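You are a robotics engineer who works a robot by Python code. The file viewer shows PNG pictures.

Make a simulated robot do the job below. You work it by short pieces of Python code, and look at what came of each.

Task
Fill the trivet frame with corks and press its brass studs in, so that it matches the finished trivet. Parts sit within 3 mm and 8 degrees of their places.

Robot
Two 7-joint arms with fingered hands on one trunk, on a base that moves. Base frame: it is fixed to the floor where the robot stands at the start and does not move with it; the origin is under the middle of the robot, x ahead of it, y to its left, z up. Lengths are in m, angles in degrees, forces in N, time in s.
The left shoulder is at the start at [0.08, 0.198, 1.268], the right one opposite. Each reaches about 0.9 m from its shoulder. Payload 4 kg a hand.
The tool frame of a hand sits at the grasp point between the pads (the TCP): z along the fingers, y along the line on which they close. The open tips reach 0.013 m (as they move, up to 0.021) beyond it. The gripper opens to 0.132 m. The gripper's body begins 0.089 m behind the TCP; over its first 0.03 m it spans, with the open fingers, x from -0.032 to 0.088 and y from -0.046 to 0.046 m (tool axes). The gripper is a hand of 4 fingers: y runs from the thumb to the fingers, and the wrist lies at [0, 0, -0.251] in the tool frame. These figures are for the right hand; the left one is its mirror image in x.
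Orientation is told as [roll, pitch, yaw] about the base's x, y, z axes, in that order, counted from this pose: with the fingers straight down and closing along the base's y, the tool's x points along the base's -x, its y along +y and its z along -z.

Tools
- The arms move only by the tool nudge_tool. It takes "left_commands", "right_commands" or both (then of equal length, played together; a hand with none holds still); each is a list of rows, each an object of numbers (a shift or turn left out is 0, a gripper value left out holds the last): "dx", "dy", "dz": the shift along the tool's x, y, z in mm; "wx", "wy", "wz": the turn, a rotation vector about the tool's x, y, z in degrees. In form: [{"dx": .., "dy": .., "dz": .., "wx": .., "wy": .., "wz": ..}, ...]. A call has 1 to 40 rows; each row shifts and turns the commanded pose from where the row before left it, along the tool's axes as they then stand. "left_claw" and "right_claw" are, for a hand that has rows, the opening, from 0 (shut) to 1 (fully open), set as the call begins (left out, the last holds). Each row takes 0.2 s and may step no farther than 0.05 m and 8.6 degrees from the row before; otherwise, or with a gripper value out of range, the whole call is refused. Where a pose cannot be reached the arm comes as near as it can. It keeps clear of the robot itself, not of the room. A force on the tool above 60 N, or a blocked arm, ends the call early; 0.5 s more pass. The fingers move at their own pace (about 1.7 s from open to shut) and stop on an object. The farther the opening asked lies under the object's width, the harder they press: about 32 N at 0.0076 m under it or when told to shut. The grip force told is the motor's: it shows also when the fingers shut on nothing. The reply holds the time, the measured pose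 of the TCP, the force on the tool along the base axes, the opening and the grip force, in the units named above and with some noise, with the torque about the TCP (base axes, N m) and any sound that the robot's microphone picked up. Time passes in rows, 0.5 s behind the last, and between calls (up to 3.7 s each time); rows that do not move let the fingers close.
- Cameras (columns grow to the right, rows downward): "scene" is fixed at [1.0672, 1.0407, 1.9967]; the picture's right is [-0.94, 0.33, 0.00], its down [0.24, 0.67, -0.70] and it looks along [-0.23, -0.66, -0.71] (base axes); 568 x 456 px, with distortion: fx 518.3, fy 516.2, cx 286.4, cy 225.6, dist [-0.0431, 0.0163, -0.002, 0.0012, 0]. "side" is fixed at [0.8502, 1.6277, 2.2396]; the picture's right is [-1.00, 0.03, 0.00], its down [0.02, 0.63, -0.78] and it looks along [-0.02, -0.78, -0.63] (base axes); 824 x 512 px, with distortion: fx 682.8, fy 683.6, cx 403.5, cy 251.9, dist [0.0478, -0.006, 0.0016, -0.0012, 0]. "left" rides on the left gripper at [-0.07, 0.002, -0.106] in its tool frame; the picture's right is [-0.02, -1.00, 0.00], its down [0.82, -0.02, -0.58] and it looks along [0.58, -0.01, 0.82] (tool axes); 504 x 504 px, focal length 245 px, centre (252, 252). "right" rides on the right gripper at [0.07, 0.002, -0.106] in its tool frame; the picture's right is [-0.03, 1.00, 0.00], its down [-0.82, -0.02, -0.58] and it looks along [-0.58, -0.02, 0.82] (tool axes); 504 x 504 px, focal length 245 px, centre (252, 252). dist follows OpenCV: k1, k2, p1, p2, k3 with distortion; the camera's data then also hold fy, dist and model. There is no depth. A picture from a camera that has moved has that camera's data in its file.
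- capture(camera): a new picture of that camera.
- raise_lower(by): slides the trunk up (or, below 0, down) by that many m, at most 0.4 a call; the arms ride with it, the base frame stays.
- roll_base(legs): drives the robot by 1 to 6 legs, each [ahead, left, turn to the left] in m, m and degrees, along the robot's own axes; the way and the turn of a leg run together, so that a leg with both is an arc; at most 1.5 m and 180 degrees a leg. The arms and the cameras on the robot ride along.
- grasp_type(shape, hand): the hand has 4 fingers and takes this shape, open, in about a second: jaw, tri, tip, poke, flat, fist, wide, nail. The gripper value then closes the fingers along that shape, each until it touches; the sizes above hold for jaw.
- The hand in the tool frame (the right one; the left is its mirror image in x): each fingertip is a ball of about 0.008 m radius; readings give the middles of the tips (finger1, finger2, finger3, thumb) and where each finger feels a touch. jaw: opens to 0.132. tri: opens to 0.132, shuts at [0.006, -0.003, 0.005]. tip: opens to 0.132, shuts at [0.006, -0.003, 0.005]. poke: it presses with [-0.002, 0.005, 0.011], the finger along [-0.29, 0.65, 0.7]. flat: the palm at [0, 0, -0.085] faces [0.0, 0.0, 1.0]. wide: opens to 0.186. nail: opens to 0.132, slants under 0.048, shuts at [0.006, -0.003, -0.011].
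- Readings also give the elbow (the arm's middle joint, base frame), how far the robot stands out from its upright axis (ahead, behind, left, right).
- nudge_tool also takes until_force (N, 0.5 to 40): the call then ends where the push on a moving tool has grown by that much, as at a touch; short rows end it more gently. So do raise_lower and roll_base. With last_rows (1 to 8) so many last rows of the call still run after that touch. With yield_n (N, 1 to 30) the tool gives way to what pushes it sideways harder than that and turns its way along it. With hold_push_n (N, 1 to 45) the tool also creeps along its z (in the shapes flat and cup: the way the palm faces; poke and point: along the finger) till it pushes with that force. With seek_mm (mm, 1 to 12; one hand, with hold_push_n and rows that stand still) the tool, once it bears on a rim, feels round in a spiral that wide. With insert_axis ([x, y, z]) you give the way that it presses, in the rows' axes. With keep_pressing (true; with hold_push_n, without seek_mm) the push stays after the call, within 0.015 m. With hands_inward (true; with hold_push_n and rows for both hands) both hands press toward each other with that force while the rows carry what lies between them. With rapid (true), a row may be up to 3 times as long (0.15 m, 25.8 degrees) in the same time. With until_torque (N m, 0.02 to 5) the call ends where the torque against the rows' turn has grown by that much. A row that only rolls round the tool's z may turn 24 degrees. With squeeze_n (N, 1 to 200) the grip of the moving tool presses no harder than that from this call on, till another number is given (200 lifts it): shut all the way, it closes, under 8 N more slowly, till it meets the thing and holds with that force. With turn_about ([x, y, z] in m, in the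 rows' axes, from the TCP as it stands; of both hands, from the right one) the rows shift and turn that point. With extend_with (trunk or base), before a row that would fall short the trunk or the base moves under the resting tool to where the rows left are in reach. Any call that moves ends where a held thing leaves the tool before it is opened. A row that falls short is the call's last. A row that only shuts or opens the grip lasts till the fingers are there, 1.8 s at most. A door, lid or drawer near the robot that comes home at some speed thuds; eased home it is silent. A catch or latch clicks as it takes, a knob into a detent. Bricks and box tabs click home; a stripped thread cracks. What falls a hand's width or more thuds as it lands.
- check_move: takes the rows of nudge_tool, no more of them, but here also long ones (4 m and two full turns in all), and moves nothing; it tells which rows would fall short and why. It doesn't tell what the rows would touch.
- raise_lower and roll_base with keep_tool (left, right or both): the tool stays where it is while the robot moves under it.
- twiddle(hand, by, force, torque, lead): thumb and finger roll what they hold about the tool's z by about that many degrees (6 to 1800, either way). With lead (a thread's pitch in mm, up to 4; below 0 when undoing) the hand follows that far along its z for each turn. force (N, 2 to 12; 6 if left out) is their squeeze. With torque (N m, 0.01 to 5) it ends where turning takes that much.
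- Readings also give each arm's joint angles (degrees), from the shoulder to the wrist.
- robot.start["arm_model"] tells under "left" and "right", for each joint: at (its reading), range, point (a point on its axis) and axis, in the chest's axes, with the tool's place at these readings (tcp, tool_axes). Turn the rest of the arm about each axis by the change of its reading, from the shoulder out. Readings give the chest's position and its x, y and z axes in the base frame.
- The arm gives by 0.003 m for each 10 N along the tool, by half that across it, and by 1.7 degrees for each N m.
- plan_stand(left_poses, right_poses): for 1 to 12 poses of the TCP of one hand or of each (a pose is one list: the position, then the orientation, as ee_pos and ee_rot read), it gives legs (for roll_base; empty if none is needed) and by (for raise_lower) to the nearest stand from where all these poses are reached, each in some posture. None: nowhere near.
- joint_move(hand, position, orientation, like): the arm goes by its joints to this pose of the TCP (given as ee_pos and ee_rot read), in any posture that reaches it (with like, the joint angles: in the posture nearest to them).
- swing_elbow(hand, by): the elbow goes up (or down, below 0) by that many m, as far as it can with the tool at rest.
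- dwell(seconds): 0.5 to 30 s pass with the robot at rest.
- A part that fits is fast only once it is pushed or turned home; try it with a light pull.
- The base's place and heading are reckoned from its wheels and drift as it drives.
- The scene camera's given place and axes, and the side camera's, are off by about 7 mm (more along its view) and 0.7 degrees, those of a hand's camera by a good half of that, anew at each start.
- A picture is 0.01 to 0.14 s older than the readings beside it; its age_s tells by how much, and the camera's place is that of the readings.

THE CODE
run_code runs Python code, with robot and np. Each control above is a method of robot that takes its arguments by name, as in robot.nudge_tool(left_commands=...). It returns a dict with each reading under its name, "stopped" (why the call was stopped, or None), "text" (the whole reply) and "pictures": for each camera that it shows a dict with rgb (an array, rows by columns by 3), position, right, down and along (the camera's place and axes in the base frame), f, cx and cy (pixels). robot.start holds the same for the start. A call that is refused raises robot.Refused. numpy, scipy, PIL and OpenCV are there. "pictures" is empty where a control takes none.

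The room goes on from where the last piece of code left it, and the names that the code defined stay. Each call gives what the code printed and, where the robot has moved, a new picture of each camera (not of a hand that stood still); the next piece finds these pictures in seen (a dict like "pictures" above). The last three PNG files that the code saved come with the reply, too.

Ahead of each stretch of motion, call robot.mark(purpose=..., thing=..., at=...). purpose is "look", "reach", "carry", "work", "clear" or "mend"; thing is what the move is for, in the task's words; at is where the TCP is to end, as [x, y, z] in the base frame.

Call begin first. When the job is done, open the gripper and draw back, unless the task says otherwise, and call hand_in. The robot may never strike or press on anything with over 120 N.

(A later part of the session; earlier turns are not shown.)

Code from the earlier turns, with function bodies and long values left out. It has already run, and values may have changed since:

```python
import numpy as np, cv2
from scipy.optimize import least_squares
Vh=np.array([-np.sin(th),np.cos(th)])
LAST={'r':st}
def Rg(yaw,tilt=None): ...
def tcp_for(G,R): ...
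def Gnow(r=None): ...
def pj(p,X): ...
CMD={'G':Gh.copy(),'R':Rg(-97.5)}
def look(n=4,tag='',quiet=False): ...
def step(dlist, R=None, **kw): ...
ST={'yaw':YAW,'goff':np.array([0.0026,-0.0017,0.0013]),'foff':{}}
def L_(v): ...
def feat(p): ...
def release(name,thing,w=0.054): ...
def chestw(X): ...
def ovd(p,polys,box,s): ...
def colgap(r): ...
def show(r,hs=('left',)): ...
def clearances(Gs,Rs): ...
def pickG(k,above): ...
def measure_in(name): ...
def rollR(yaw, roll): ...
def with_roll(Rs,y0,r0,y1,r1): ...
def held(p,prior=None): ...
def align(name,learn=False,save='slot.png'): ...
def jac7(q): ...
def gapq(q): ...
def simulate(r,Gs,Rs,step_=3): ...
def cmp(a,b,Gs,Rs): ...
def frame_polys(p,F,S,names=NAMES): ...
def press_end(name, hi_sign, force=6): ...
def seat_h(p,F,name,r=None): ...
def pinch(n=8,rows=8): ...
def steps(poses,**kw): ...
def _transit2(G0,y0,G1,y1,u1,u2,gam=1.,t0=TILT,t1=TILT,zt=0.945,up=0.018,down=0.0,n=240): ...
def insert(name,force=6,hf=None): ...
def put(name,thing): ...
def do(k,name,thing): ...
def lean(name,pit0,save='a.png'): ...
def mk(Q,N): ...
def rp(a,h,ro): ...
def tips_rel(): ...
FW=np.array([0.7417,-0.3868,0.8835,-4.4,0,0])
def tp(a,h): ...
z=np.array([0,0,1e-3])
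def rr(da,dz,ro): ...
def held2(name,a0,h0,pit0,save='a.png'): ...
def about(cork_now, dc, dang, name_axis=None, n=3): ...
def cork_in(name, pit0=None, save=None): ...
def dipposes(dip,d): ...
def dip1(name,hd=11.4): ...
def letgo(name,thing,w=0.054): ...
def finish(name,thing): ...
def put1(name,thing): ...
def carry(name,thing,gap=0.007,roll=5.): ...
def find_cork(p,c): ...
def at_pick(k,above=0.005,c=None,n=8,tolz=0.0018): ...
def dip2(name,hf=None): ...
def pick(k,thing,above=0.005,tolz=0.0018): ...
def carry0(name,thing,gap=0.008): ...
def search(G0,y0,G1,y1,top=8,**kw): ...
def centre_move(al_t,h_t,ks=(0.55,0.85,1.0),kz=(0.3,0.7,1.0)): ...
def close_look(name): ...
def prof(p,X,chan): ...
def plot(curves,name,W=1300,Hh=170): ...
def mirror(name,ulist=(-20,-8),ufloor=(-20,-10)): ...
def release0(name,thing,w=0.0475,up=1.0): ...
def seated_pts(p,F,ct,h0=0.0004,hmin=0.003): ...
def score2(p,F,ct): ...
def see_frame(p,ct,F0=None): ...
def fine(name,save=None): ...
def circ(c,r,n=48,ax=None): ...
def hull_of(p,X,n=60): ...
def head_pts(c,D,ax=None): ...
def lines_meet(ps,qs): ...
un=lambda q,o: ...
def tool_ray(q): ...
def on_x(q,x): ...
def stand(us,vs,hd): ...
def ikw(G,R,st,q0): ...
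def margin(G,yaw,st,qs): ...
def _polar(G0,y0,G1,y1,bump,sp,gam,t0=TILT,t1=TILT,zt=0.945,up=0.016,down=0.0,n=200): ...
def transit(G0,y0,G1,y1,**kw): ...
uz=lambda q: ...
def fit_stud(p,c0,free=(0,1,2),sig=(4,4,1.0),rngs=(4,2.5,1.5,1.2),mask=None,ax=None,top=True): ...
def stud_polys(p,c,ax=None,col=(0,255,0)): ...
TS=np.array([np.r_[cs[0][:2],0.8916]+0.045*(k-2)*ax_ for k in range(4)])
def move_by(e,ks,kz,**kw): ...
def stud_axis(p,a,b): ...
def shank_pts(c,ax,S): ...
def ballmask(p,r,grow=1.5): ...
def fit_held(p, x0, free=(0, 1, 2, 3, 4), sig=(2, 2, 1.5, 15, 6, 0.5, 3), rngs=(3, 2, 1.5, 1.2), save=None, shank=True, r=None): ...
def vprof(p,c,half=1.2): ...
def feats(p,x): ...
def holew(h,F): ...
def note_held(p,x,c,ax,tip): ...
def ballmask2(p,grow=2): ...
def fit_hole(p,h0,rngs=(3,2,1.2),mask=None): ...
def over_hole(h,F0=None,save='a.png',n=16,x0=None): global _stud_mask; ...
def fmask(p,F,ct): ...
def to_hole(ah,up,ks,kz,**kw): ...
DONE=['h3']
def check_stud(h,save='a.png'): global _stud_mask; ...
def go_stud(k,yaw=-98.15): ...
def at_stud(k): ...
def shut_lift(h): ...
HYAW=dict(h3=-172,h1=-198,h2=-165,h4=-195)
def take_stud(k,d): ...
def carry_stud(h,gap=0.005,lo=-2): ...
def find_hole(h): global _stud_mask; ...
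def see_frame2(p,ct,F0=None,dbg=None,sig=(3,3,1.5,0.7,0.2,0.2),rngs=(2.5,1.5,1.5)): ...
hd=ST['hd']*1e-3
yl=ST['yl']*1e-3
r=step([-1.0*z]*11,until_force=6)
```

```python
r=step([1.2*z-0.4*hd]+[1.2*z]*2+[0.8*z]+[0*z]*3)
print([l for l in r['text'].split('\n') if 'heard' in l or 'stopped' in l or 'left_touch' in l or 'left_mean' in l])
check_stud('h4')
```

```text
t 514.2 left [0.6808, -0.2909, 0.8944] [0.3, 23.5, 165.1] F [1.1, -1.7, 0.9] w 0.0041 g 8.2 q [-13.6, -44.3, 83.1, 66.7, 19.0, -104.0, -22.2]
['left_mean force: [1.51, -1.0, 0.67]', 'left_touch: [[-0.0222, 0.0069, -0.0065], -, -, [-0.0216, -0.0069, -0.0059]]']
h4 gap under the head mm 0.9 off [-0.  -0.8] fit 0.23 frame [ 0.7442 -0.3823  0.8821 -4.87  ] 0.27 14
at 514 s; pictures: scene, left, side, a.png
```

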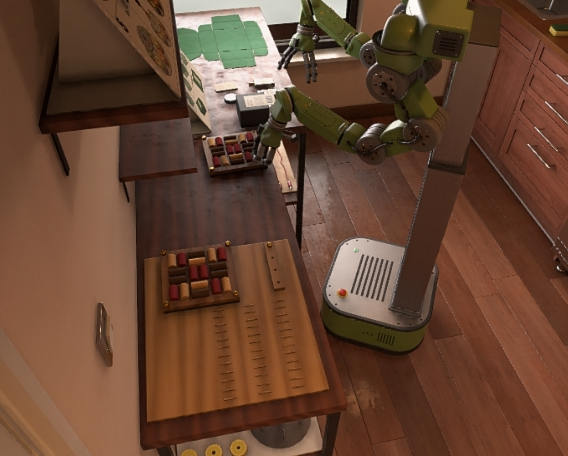

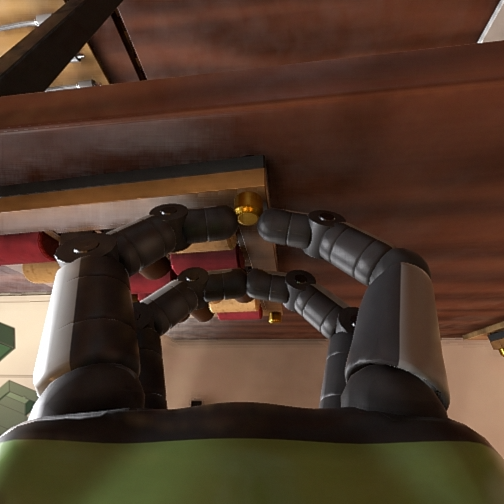

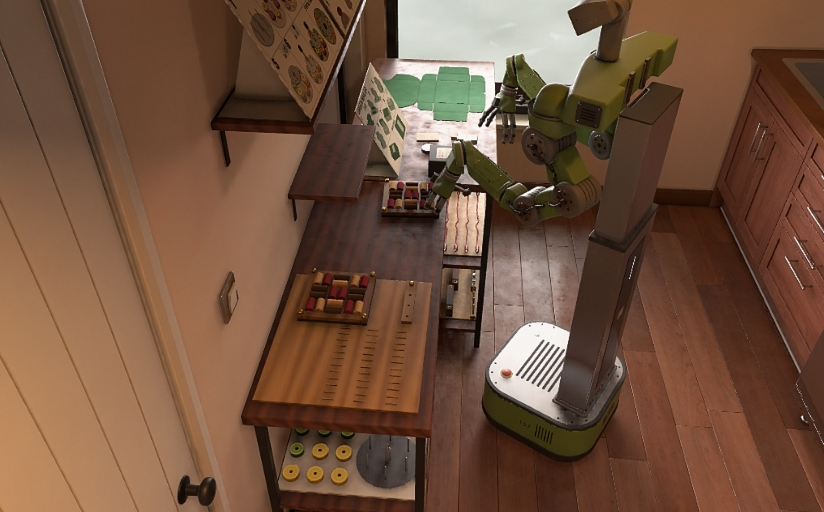

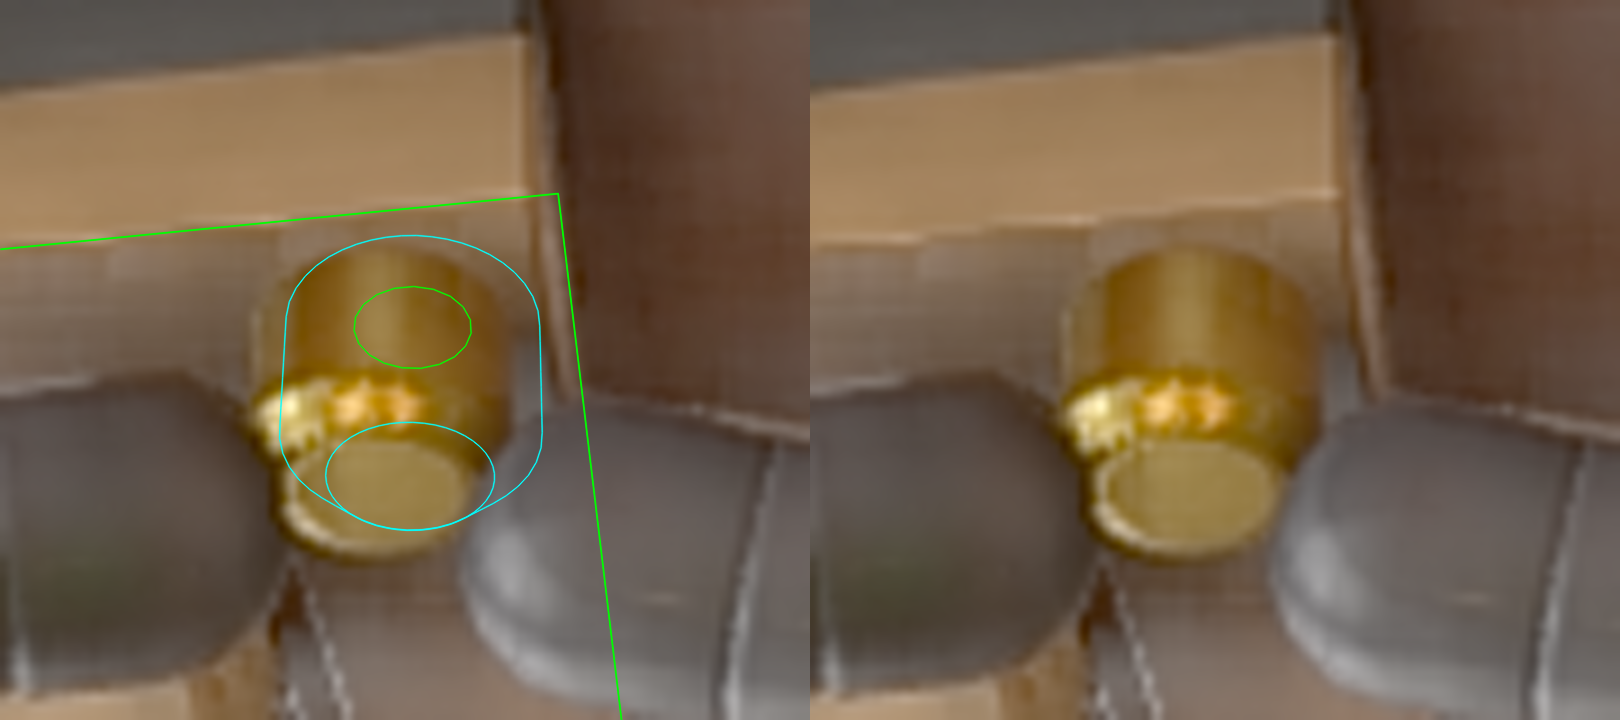

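```python
robot.mark(purpose='clear',thing='brass stud',at=L_(tcp_for(CMD['G']+9*z,CMD['R'])))
r=step([0.5*z,2*z,3*z,3.5*z],left_claw=0.026/0.132)
ST['F']=np.r_[0.7425,-0.3829,0.8832,-4.7,ST['F'][4:]]
check_stud('h4'); DONE.append('h4')
for yaw in (-88,-80,-72,-64):
    G=TS[0]+[0,0,0.0035]-ST['rcp']
    try:
        print(yaw,end=' ')
        Gs,Rs=transit(CMD['G'],ST['yaw'],G,yaw,t0=ST['tilt'],t1=25,up=0.004,down=0.014)
        qs=simulate(LAST['r'],Gs,Rs,4); print('   end gap',round(gapq(qs[-1]),3),qs[-1].round(0))
    except RuntimeError as e: print('   ',e)
```

```text
t 516.9 left [0.6804, -0.2894, 0.9024] [0.2, 23.5, 165.1] F [-0.1, -0.2, -0.5] w 0.0261 g 0.0 q [-13.5, -44.8, 84.2, 67.1, 19.8, -105.4, -22.0]
h4 gap under the head mm 1.0 off [-0. -0.] fit 0.22 frame [ 0.7427 -0.3814  0.8828 -4.7635] 0.17 26
-88 path: bump 0.050 at 0.33 turn 1.7 shelf gap 0.051 column gap 0.021 rows 20 J3max 91 J6max 125
   end gap 0.022 [  40.  -31.   88.   43.   17. -122.   38.]
-80 path: bump 0.065 at 0.33 turn 1.7 shelf gap 0.036 column gap 0.029 rows 21 J3max 92 J6max 128
   end gap 0.03 [  40.  -28.   89.   37.   19. -126.   47.]
-72 path: bump 0.080 at 0.33 turn 1.0 shelf gap 0.032 column gap 0.035 rows 21 J3max 94 J6max 133
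   end gap 0.038 [  41.  -25.   90.   32.   21. -128.   57.]
-64 path: bump 0.080 at 0.33 turn 0.6 shelf gap 0.050 column gap 0.035 rows 22 J3max 97 J6max 139
   end gap 0.047 [  41.  -21.   91.   26.   24. -131.   66.]
at 517 s; pictures: scene, left, side, a.png
```

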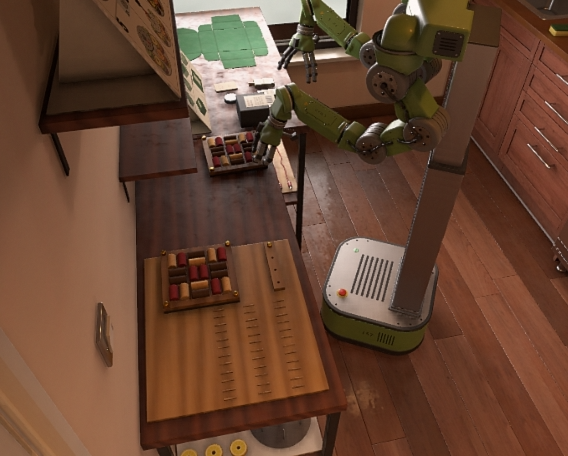

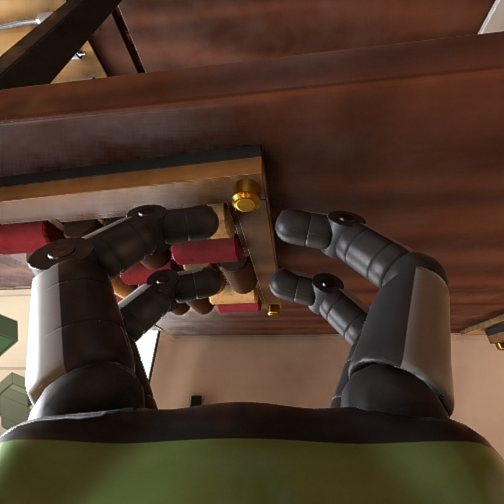

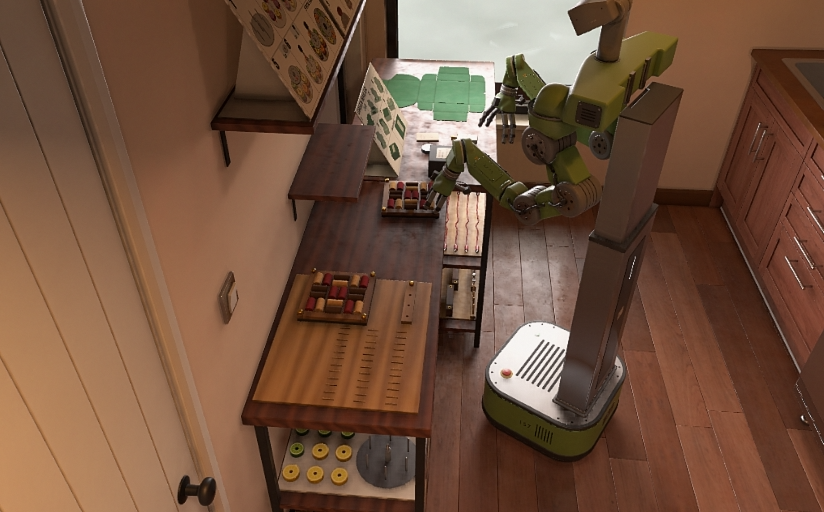

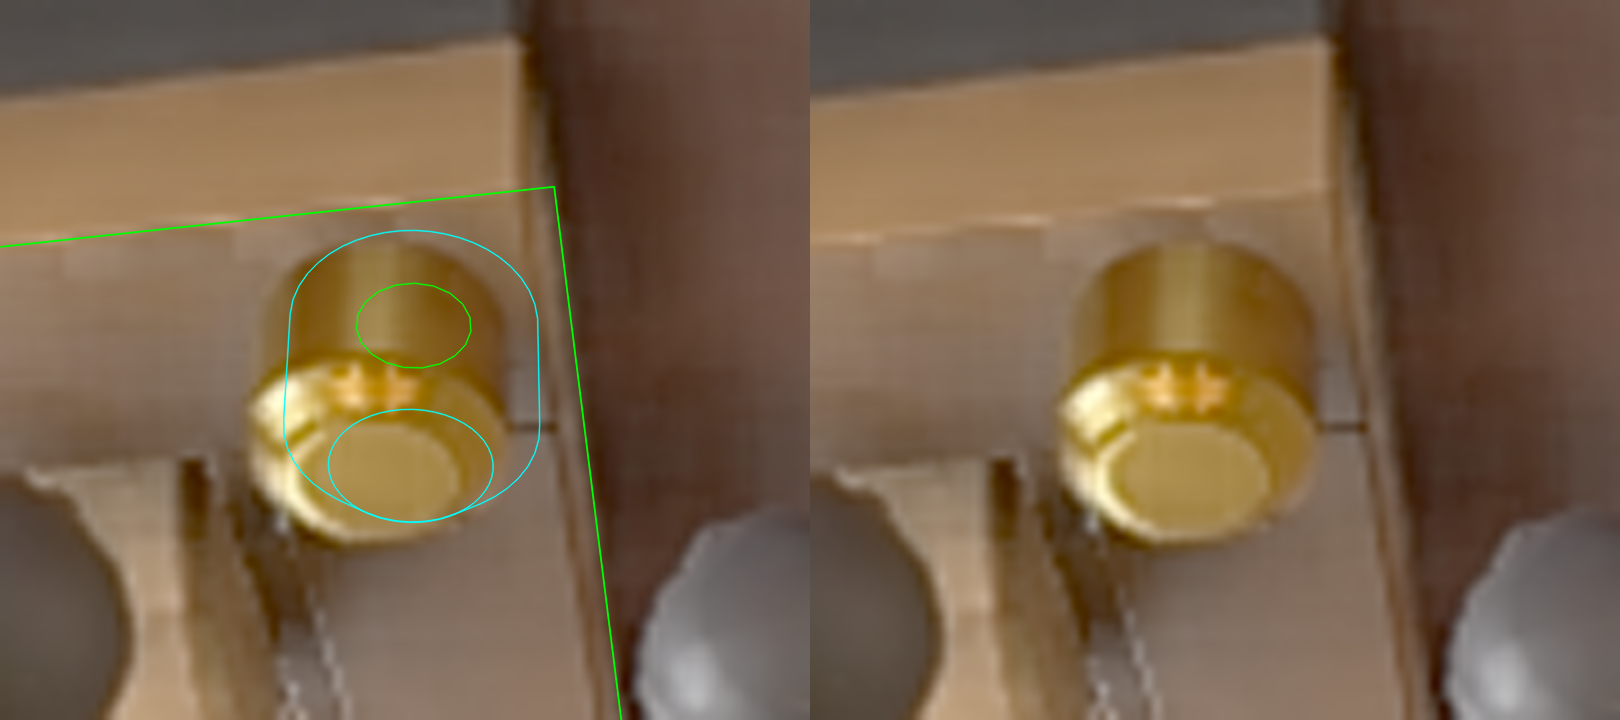

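```python
_stud_mask=None
c,d=go_stud(0,-74)
```

```text
path: bump 0.080 at 0.33 turn 1.0 shelf gap 0.032 column gap 0.035 rows 21 J3max 94 J6max 132
t 521.6 left [0.7572, 0.1079, 0.89] [0.1, 24.6, -74.3] F [0.1, -0.5, -0.5] w 0.0261 g 0.0 q [40.5, -24.0, 84.2, 39.0, 22.6, -130.6, 55.5]
column gap 0.04
at stud G [0.7629 0.0876 0.8928] read-cmd [ 1.2  2.2 -6.8] [-0.36 -0.2  -0.34]
stud top from pinch: ahead 0.8 across -0.5 up -1.1 fit 0.12 [0.7622 0.0883 0.8917]
at 522 s; pictures: scene, left, side, a.png
```

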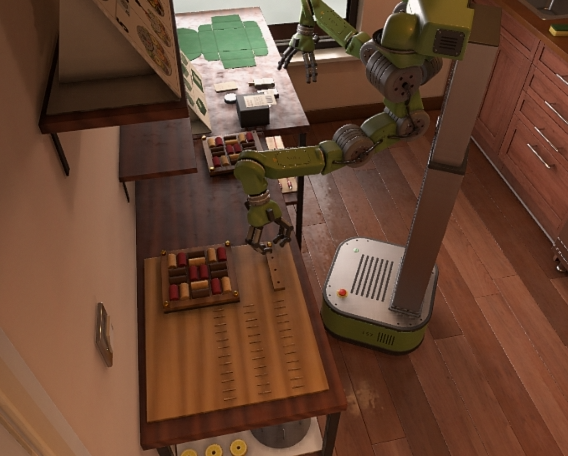

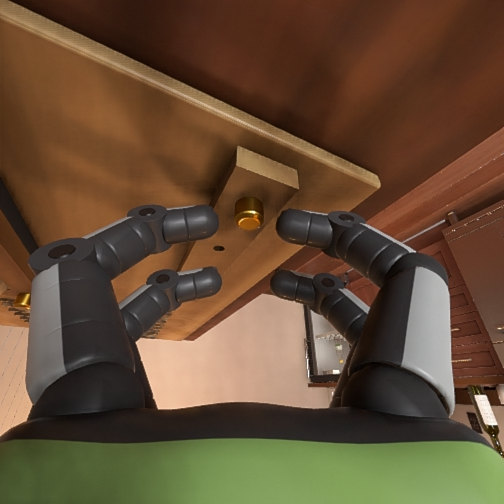

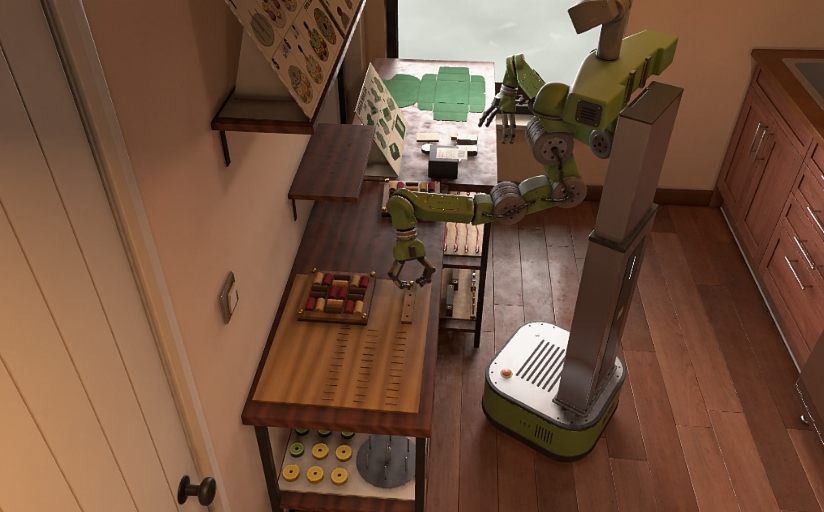

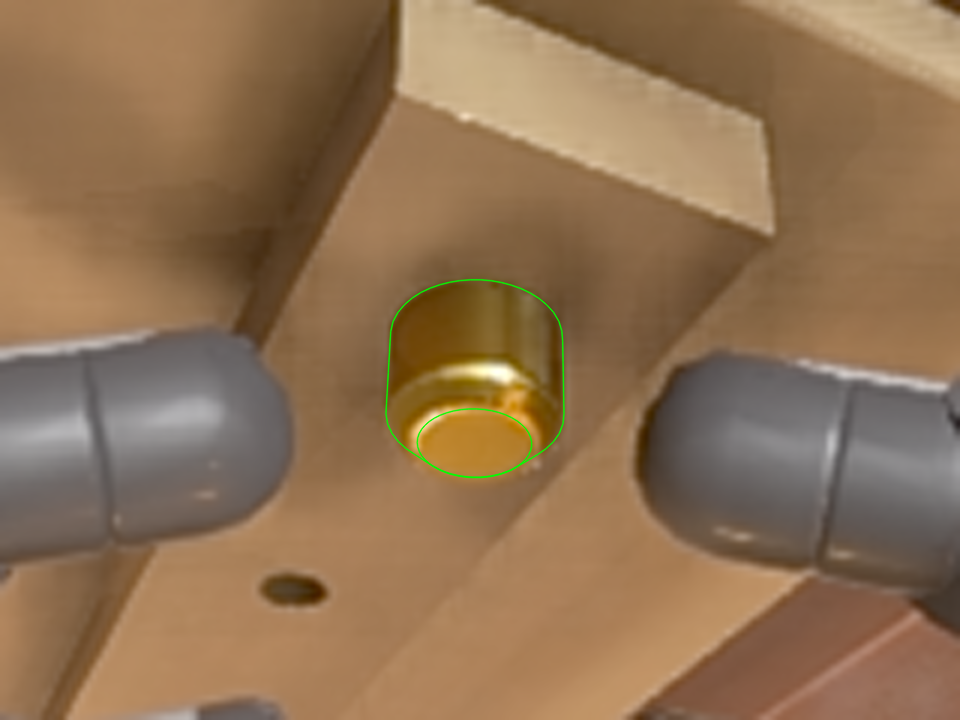

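```python
take_stud(0,d-0.001*ST['hd'])
```

```text
t 524.3 left [0.7582, 0.1068, 0.8886] [0.2, 24.5, -74.3] F [0.5, -0.7, 3.7] w 0.0207 g 0.0 q [40.4, -23.8, 83.9, 38.9, 22.5, -130.2, 55.4]
[[-0.0227, 0.0128, -0.0027], None, None, [-0.0229, -0.0124, -0.0042]]
at stud G [0.7639 0.0865 0.8914] read-cmd [ 1.2  2.2 -6.1] [-0.43 -0.31 -0.38]
stud top from pinch: ahead 2.4 across -0.5 up 0.6 fit 0.18 [0.7627 0.0887 0.892 ]
Traceback (most recent call last):
  File "code200", line 1, in <module>
    take_stud(0,d-0.001*ST['hd'])
    ~~~~~~~~~^^^^^^^^^^^^^^^^^^^^
  File "code173", line 8, in take_stud
    if not touched or not -0.3<a<1.9 or abs(d@CMD['R'][:,1])>0.002 or d[2]<-0.0003: raise RuntimeError('check the stud pick')
                                                                                    ^^^^^^^^^^^^^^^^^^^^^^^^^^^^^^^^^^^^^^^^^
RuntimeError: check the stud pick
at 524 s; pictures: scene, left, side, a.png
```

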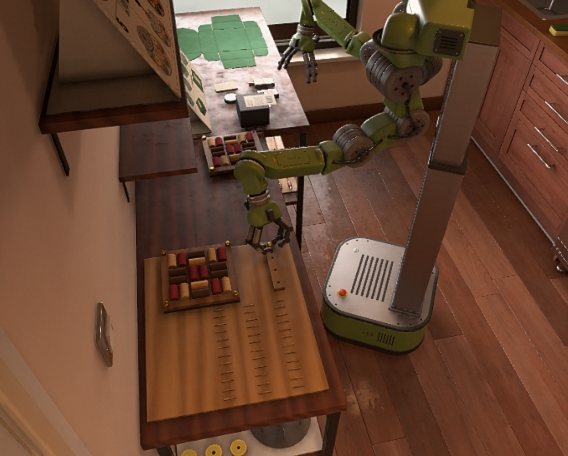

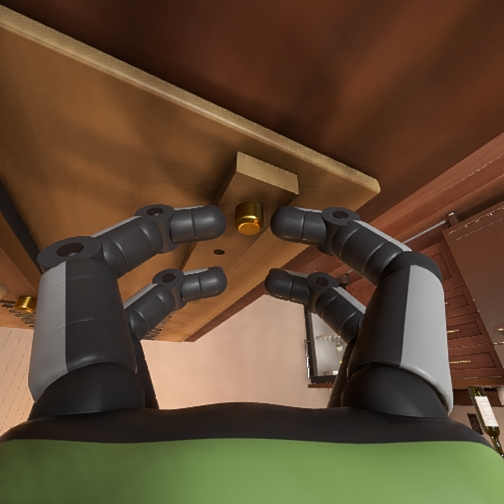

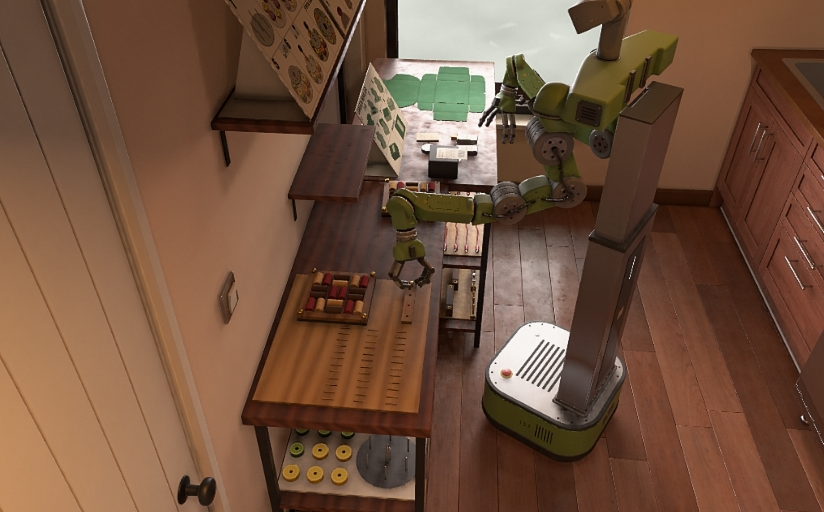

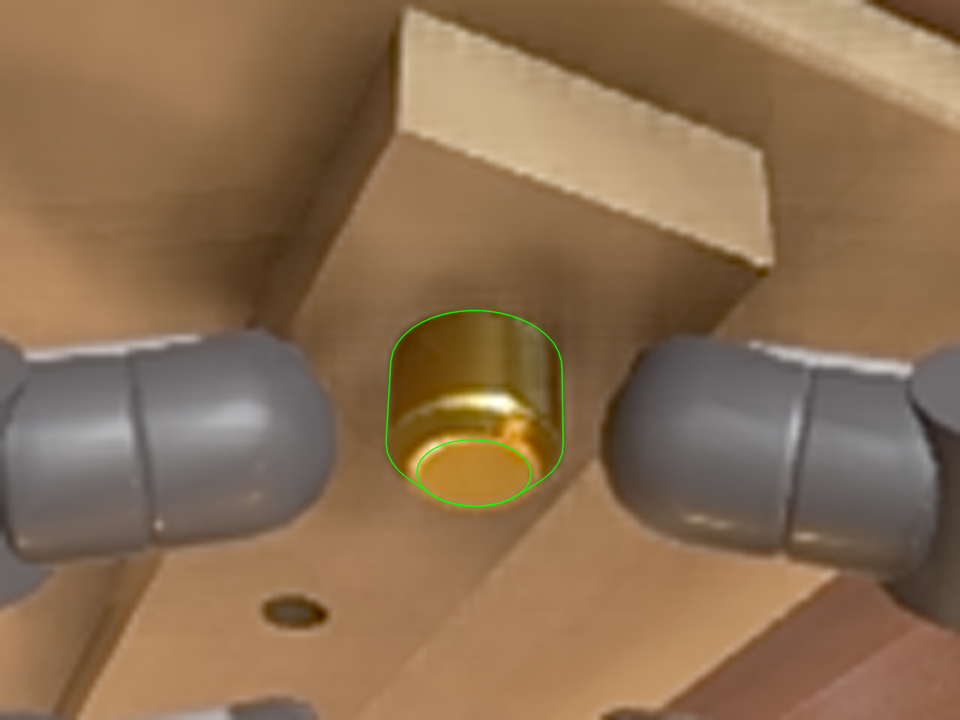

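```python
def shut_lift(h):
    r=pinch(8,4); t=r.get('left_touch'); print(r['left_fingertips'],t)
    if not t or t[0] is None or t[3] is None: raise RuntimeError('no grip')
    robot.mark(purpose='carry',thing='brass stud',at=L_(tcp_for(holew(h,FW)+[0,0,0.01],Rg(HYAW[h],25))))
    r=step([3*z,5*z,7*z,7*z],until_force=8); print(r['left_fingertips'],r.get('left_touch'))
    p=look(16,'lifted'); res=[]
    for x0 in([0,0.3,1,0,0],[1,0.3,1,0,0],[2,0.3,1,2,0],[3,0.3,1,5,0],[-1,0.3,1,-2,0]):
        o=fit_held(p,x0+[2.8,10.3],free=(0,1,2,3,4),sig=(2,2,1.0,5,4,0.5,3)); print(x0,o[0][:5].round(1),round(o[1],2))
        if abs(o[0][3])<13: res.append(o)
    best=min(res,key=lambda o:o[1])
    x,er,c_,ax,tip=fit_held(p,best[0],free=(0,1,2,3,4),sig=(2,2,1.0,5,4,0.5,3),save='a.png'); print('held',x[:5].round(1),round(er,2)); note_held(p,x,c_,ax,tip)
shut_lift('h2')
```

```text
t 525.6 left [0.7582, 0.1074, 0.8859] [0.1, 24.6, -74.3] F [0.3, -0.1, 0.7] w 0.0069 g 5.9 q [40.4, -23.8, 83.8, 38.9, 22.4, -130.1, 55.4]
[[-0.0177, 0.0117, -0.0128], [0.0179, 0.0056, -0.0112], [0.0174, -0.0063, -0.0117], [-0.0177, -0.0142, -0.0125]] [[-0.0179, 0.0066, -0.0095], None, None, [-0.0185, -0.008, -0.0094]]
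t 527.0 left [0.7581, 0.1072, 0.9091] [0.0, 24.7, -74.4] F [-0.4, -0.2, 0.7] w 0.0051 g 3.8 q [40.4, -24.2, 86.7, 39.6, 25.4, -135.2, 57.4]
[[-0.0178, 0.0122, -0.0108], [0.0179, 0.0056, -0.0112], [0.0185, -0.0056, -0.0119], [-0.0176, -0.0131, -0.0111]] [[-0.0173, 0.0062, -0.0095], None, None, [-0.0175, -0.0075, -0.0104]]
lifted G [0.7638 0.0869 0.9118] read-cmd [ 1.1  2.6 -7.7] [-0.29 -0.08 -0.4 ]
[0, 0.3, 1, 0, 0] [ 0.1  0.2  2.6 -3.7  0.5] 0.15
[1, 0.3, 1, 0, 0] [ 0.5  0.2  2.4 -3.5  0.5] 0.2
[2, 0.3, 1, 2, 0] [ 0.6  0.2  2.3 -3.4  0.6] 0.19
[3, 0.3, 1, 5, 0] [ 0.6  0.2  2.3 -3.4  0.6] 0.21
[-1, 0.3, 1, -2, 0] [ 1.2  0.5  1.2 -5.1  1.5] 0.16
held [-0.1  0.2  2.8 -3.9  0.6] 0.15
at 527 s; pictures: scene, left, side, a.png
```

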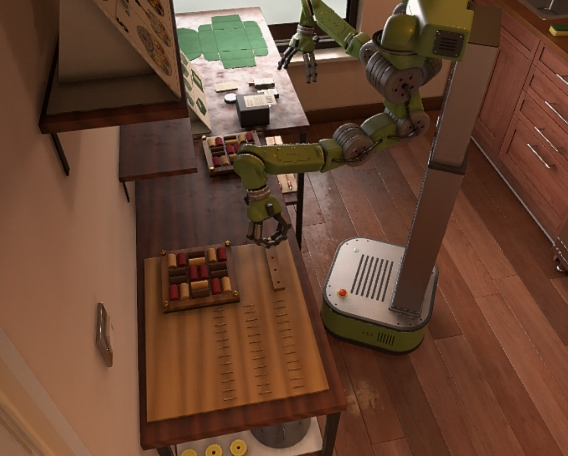

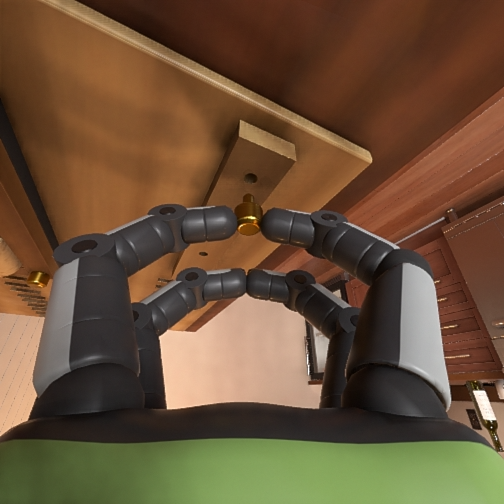

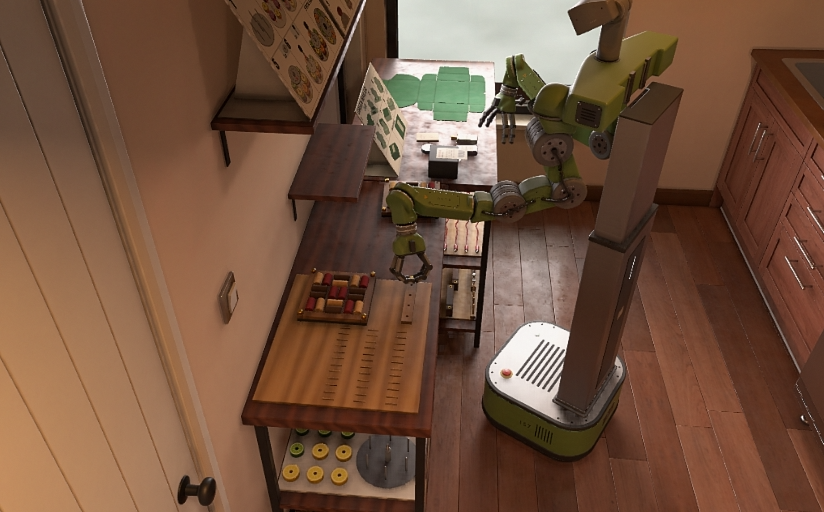

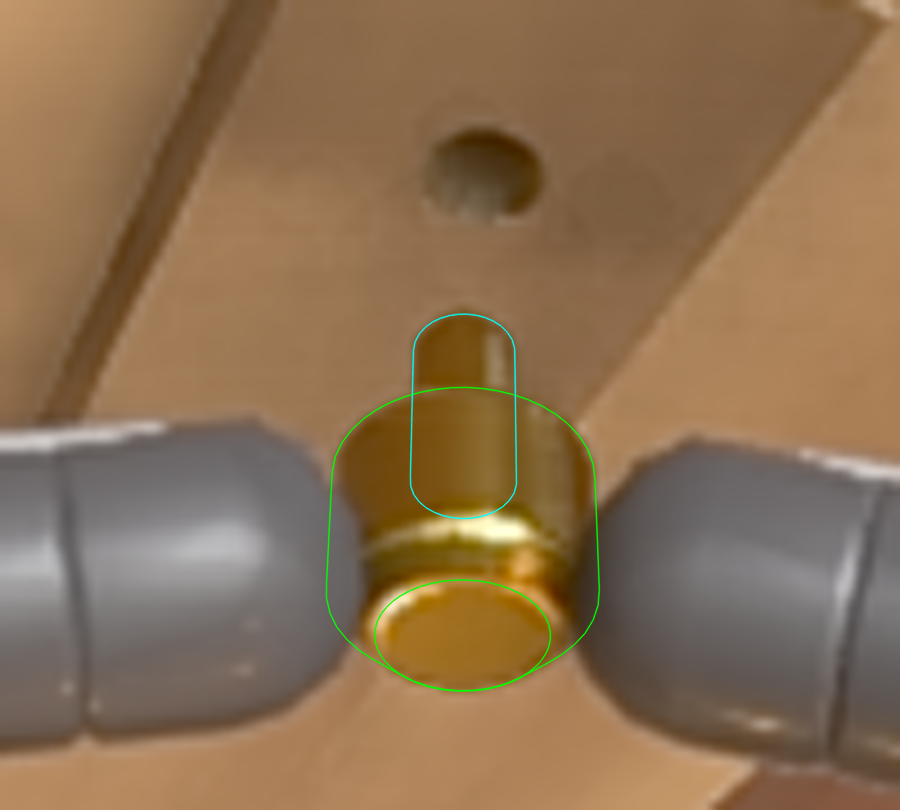

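```python
print(ST['rc'])
d=carry_stud('h2',gap=0.006)
```

```text
[ 0.0003  0.0004 -0.0028]
path: bump -0.040 at 0.50 turn 1.0 shelf gap 0.084 column gap 0.039 rows 18 J3max 90 J6max 139
t 531.6 left [0.6637, -0.4623, 0.8994] [0.0, 23.1, -165.2] F [0.8, -0.1, 3.2] w 0.0044 g 5.0 q [-31.0, 10.6, 59.6, 28.6, 16.3, -117.4, 30.1]
[[-0.0178, 0.0122, -0.0108], [0.0179, 0.0056, -0.0112], [0.0185, -0.0056, -0.0119], [-0.0176, -0.0131, -0.0111]] [[-0.0182, 0.0066, -0.0093], None, None, [-0.0171, -0.0077, -0.0099]] column gap 0.109
over h2 G [ 0.6434 -0.4677  0.9027] read-cmd [ 0.7 -1.2 -7.6] [-0.01  0.02 -0.2 ]
best start 4.1 [ 0.7437 -0.3847  0.8815 -4.5097] 0.12 21
stud [ 0.3  0.3  3.  -2.1  0.8] 0.14 | frame [ 0.7438 -0.3846  0.8814 -4.4797] 0.11 19 hole fit moved [0.4 0.8] 0.29
tip from hole: ahead -2.13 left 0.43 up 3.60 | px [0.82 2.23] F [0.8, -0.1, 3.2] grip 5.0
at 532 s; pictures: scene, left, side, a.png
```

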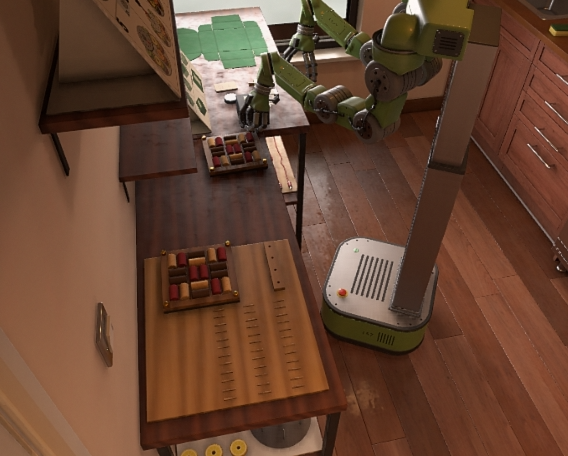

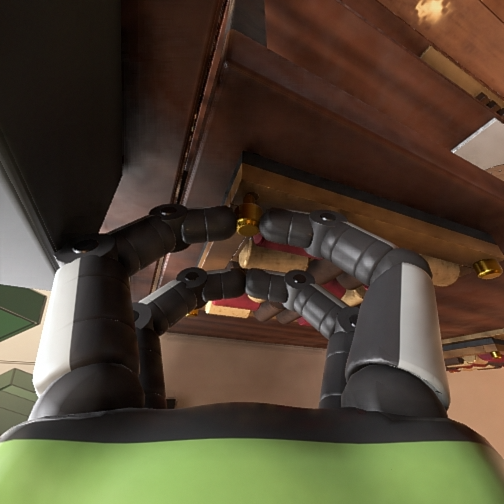

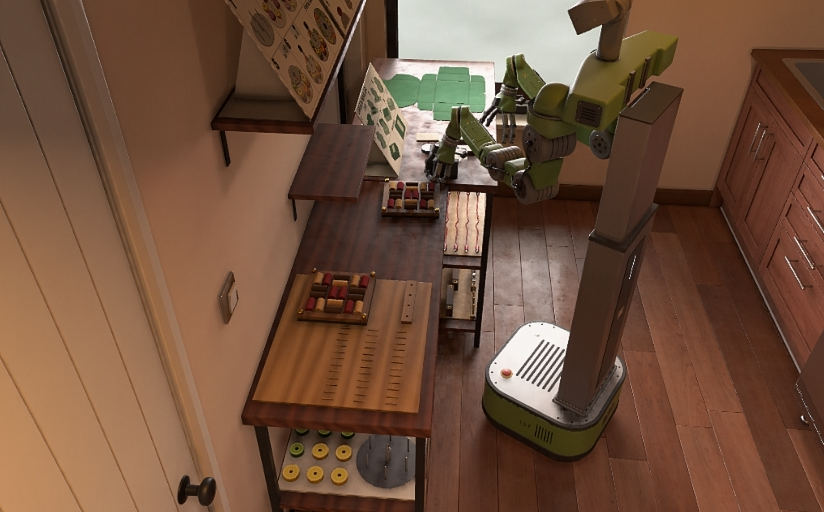

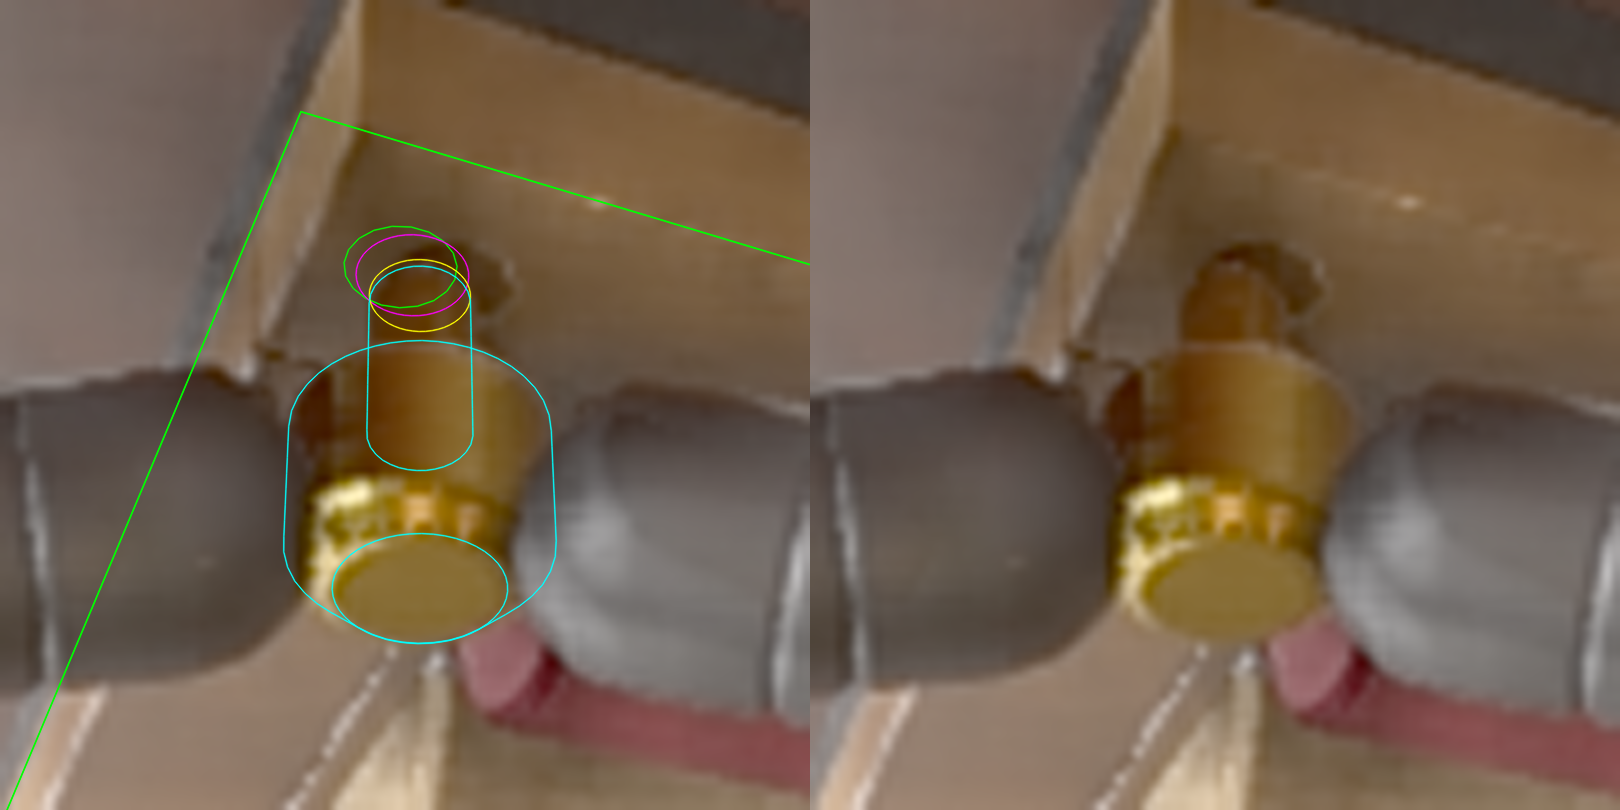

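```python
F0=FW.copy(); F0[:2]+=0.0005*Vh; F0[2]=0.8845
p=look(16,'h2',quiet=True); q=pj(p,ST['H']); qh=q+np.array([(455-412)/9,(283-275)/9])
# hole middle from its pixel, on the plane of the frame's top
def on_plane(p,q,zz):
    s=least_squares(lambda xy:pj(p,np.r_[xy,zz])-q,ST['H'][:2],x_scale=1e-3,diff_step=1e-5); return np.r_[s.x,zz]
H=on_plane(p,qh,0.8845); F0[:2]+=(H-holew('h2',F0))[:2]; print(H,F0)
d=over_hole('h2',F0)
```

```text
[ 0.64343282 -0.46560881  0.8845    ] [ 0.74100304 -0.3821286   0.8845     -4.45        0.          0.        ]
stud [ 0.3  0.3  3.  -2.   0.8] 0.12 | frame [ 0.7443 -0.3812  0.8813 -4.4071] 0.15 18 hole fit moved [-0.1 -0.1] 0.23
tip from hole: ahead -2.90 left -1.86 up 3.68 | px [-3.58  1.16] F [0.8, -0.1, 3.2] grip 5.0
at 532 s; pictures: a.png
```

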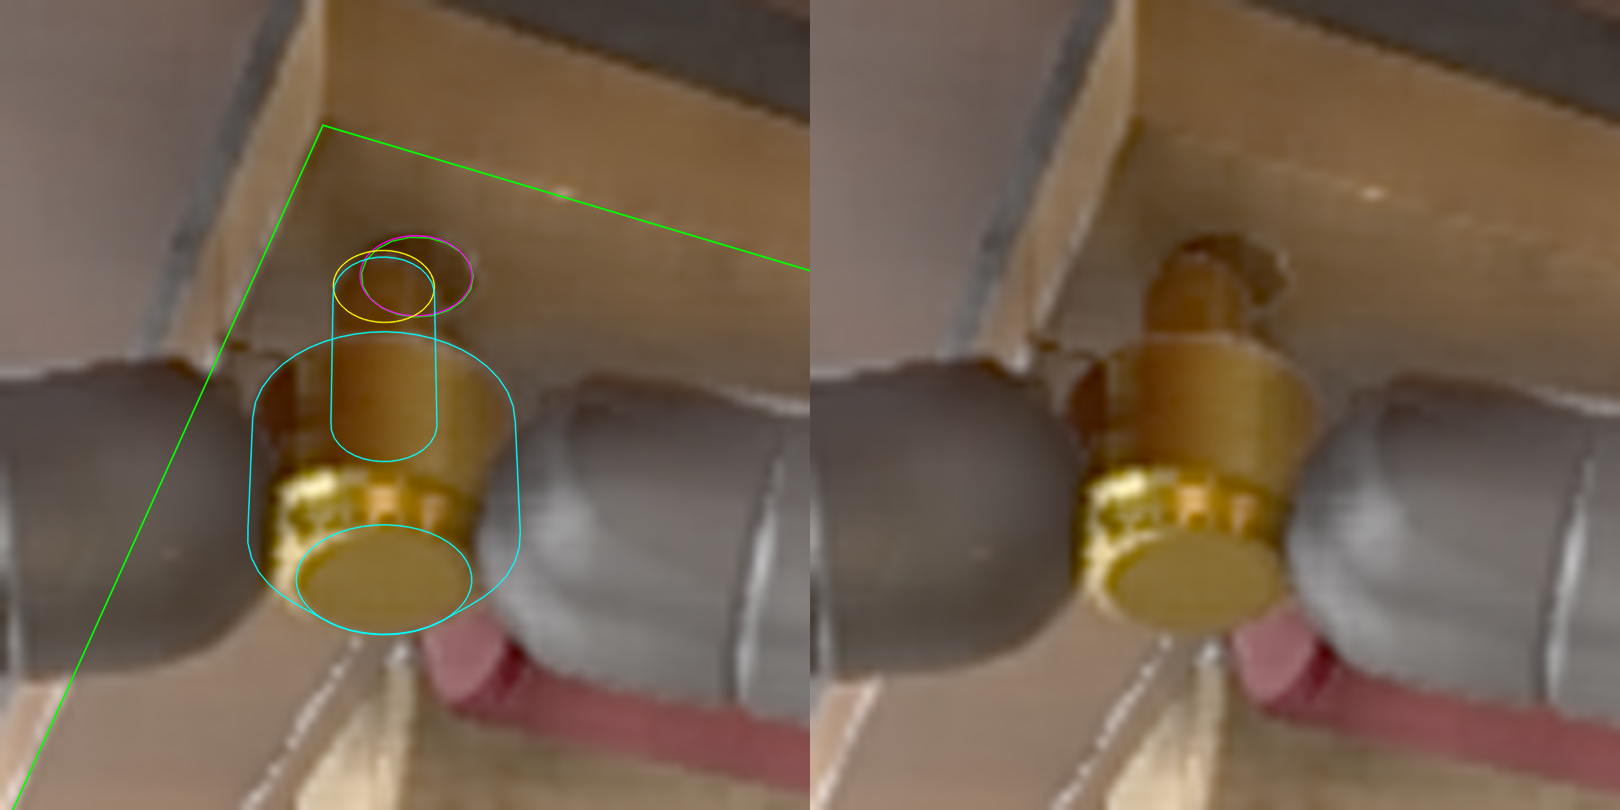

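```python
r=LAST['r']; print(r['text'][:520])
Fv=np.array(r['left_ft_force']); M=np.array(r['left_moment']); T_=np.array(r['left_ee_pos'])
tipW=Gnow()+CMD['R']@ST['tipT']; print('moment if at the tip',np.cross(tipW-T_,Fv).round(3),'read',M)
F,ef,nf=see_frame2(p,None,ST['F'],dbg='c.png')
```

```text
time: 531.6
left_ee_pos: [0.6637, -0.4623, 0.8994]
left_ee_rot: [0.0, 23.1, -165.2]
left_ft_force: [0.8, -0.1, 3.2]
left_moment: [-0.01, 0.03, 0.02]
left_width: 0.0044
left_gripper_force: 5.0
left_shape: nail
left_fingertips: [[-0.0178, 0.0122, -0.0108], [0.0179, 0.0056, -0.0112], [0.0185, -0.0056, -0.0119], [-0.0176, -0.0131, -0.0111]]
left_touch: [[-0.0182, 0.0066, -0.0093], -, -, [-0.0171, -0.0077, -0.0099]]
left_joint angles: [-31.0, 10.6, 59.6, 28.6, 16.3, -117.4, 30.1]
left_elbow: [0.4574, -0.1993, 1.1188]
ri
moment if at the tip [-0.018  0.05   0.006] read [-0.01  0.03  0.02]
at 532 s; pictures: c.png
```

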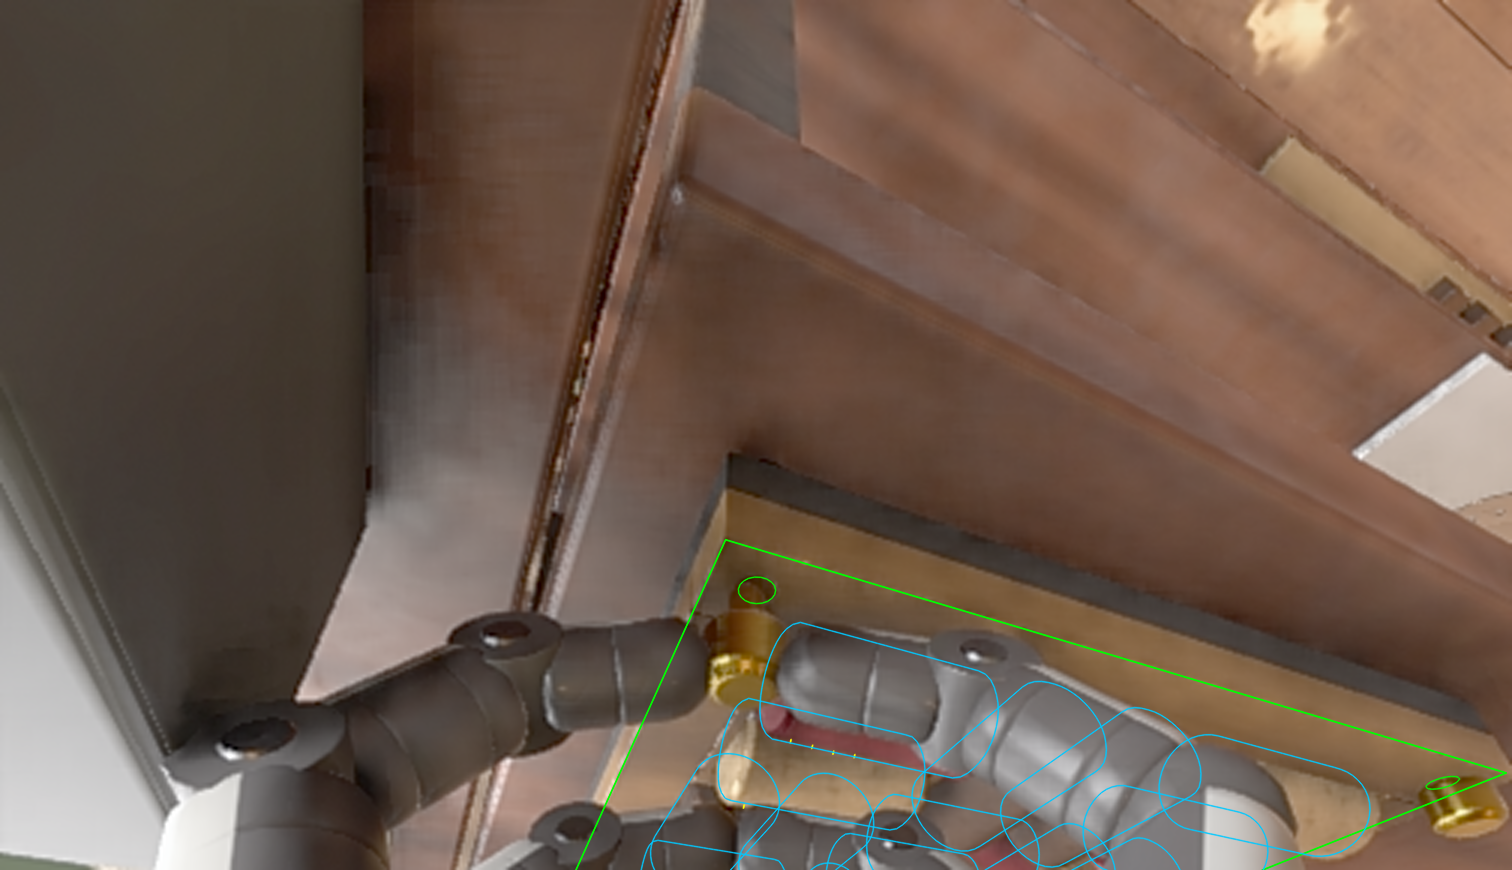

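```python
hd=ST['hd']*1e-3; yl=ST['yl']*1e-3
r=step([1.3*z,1.0*z+0.7*yl-0.4*hd,0.2*z+0.8*yl-0.5*hd,0.35*yl-0.2*hd])
def hole2(h,F0):
    # frame height held at what the touch showed
    global see_frame2
    old=see_frame2
    try:
        see_frame2=lambda p,ct,F,**k: old(p,ct,F,sig=(3,3,0.1,0.5,0.1,0.1),**k)
        return over_hole(h,F0,x0=[0.4,0.3,2.7,-2.5,0.5,2.8,10.3])
    finally: see_frame2=old
d=hole2('h2',F0)
```

```text
t 532.8 left [0.662, -0.4579, 0.9023] [-0.1, 23.4, -165.3] F [0.8, -1.1, 0.9] w 0.0041 g 3.8 q [-31.0, 9.4, 60.8, 29.2, 16.6, -118.2, 30.4]
stud [ 0.3  0.2  2.3 -2.7  2. ] 0.16 | frame [ 0.7422 -0.3805  0.8845 -4.533 ] 0.16 22 hole fit moved [-0.  -0.5] 0.21
tip from hole: ahead -1.12 left 1.25 up 2.61 | px [2.41 2.3 ] F [0.8, -1.1, 0.9] grip 3.8
at 533 s; pictures: scene, left, side, a.png
```

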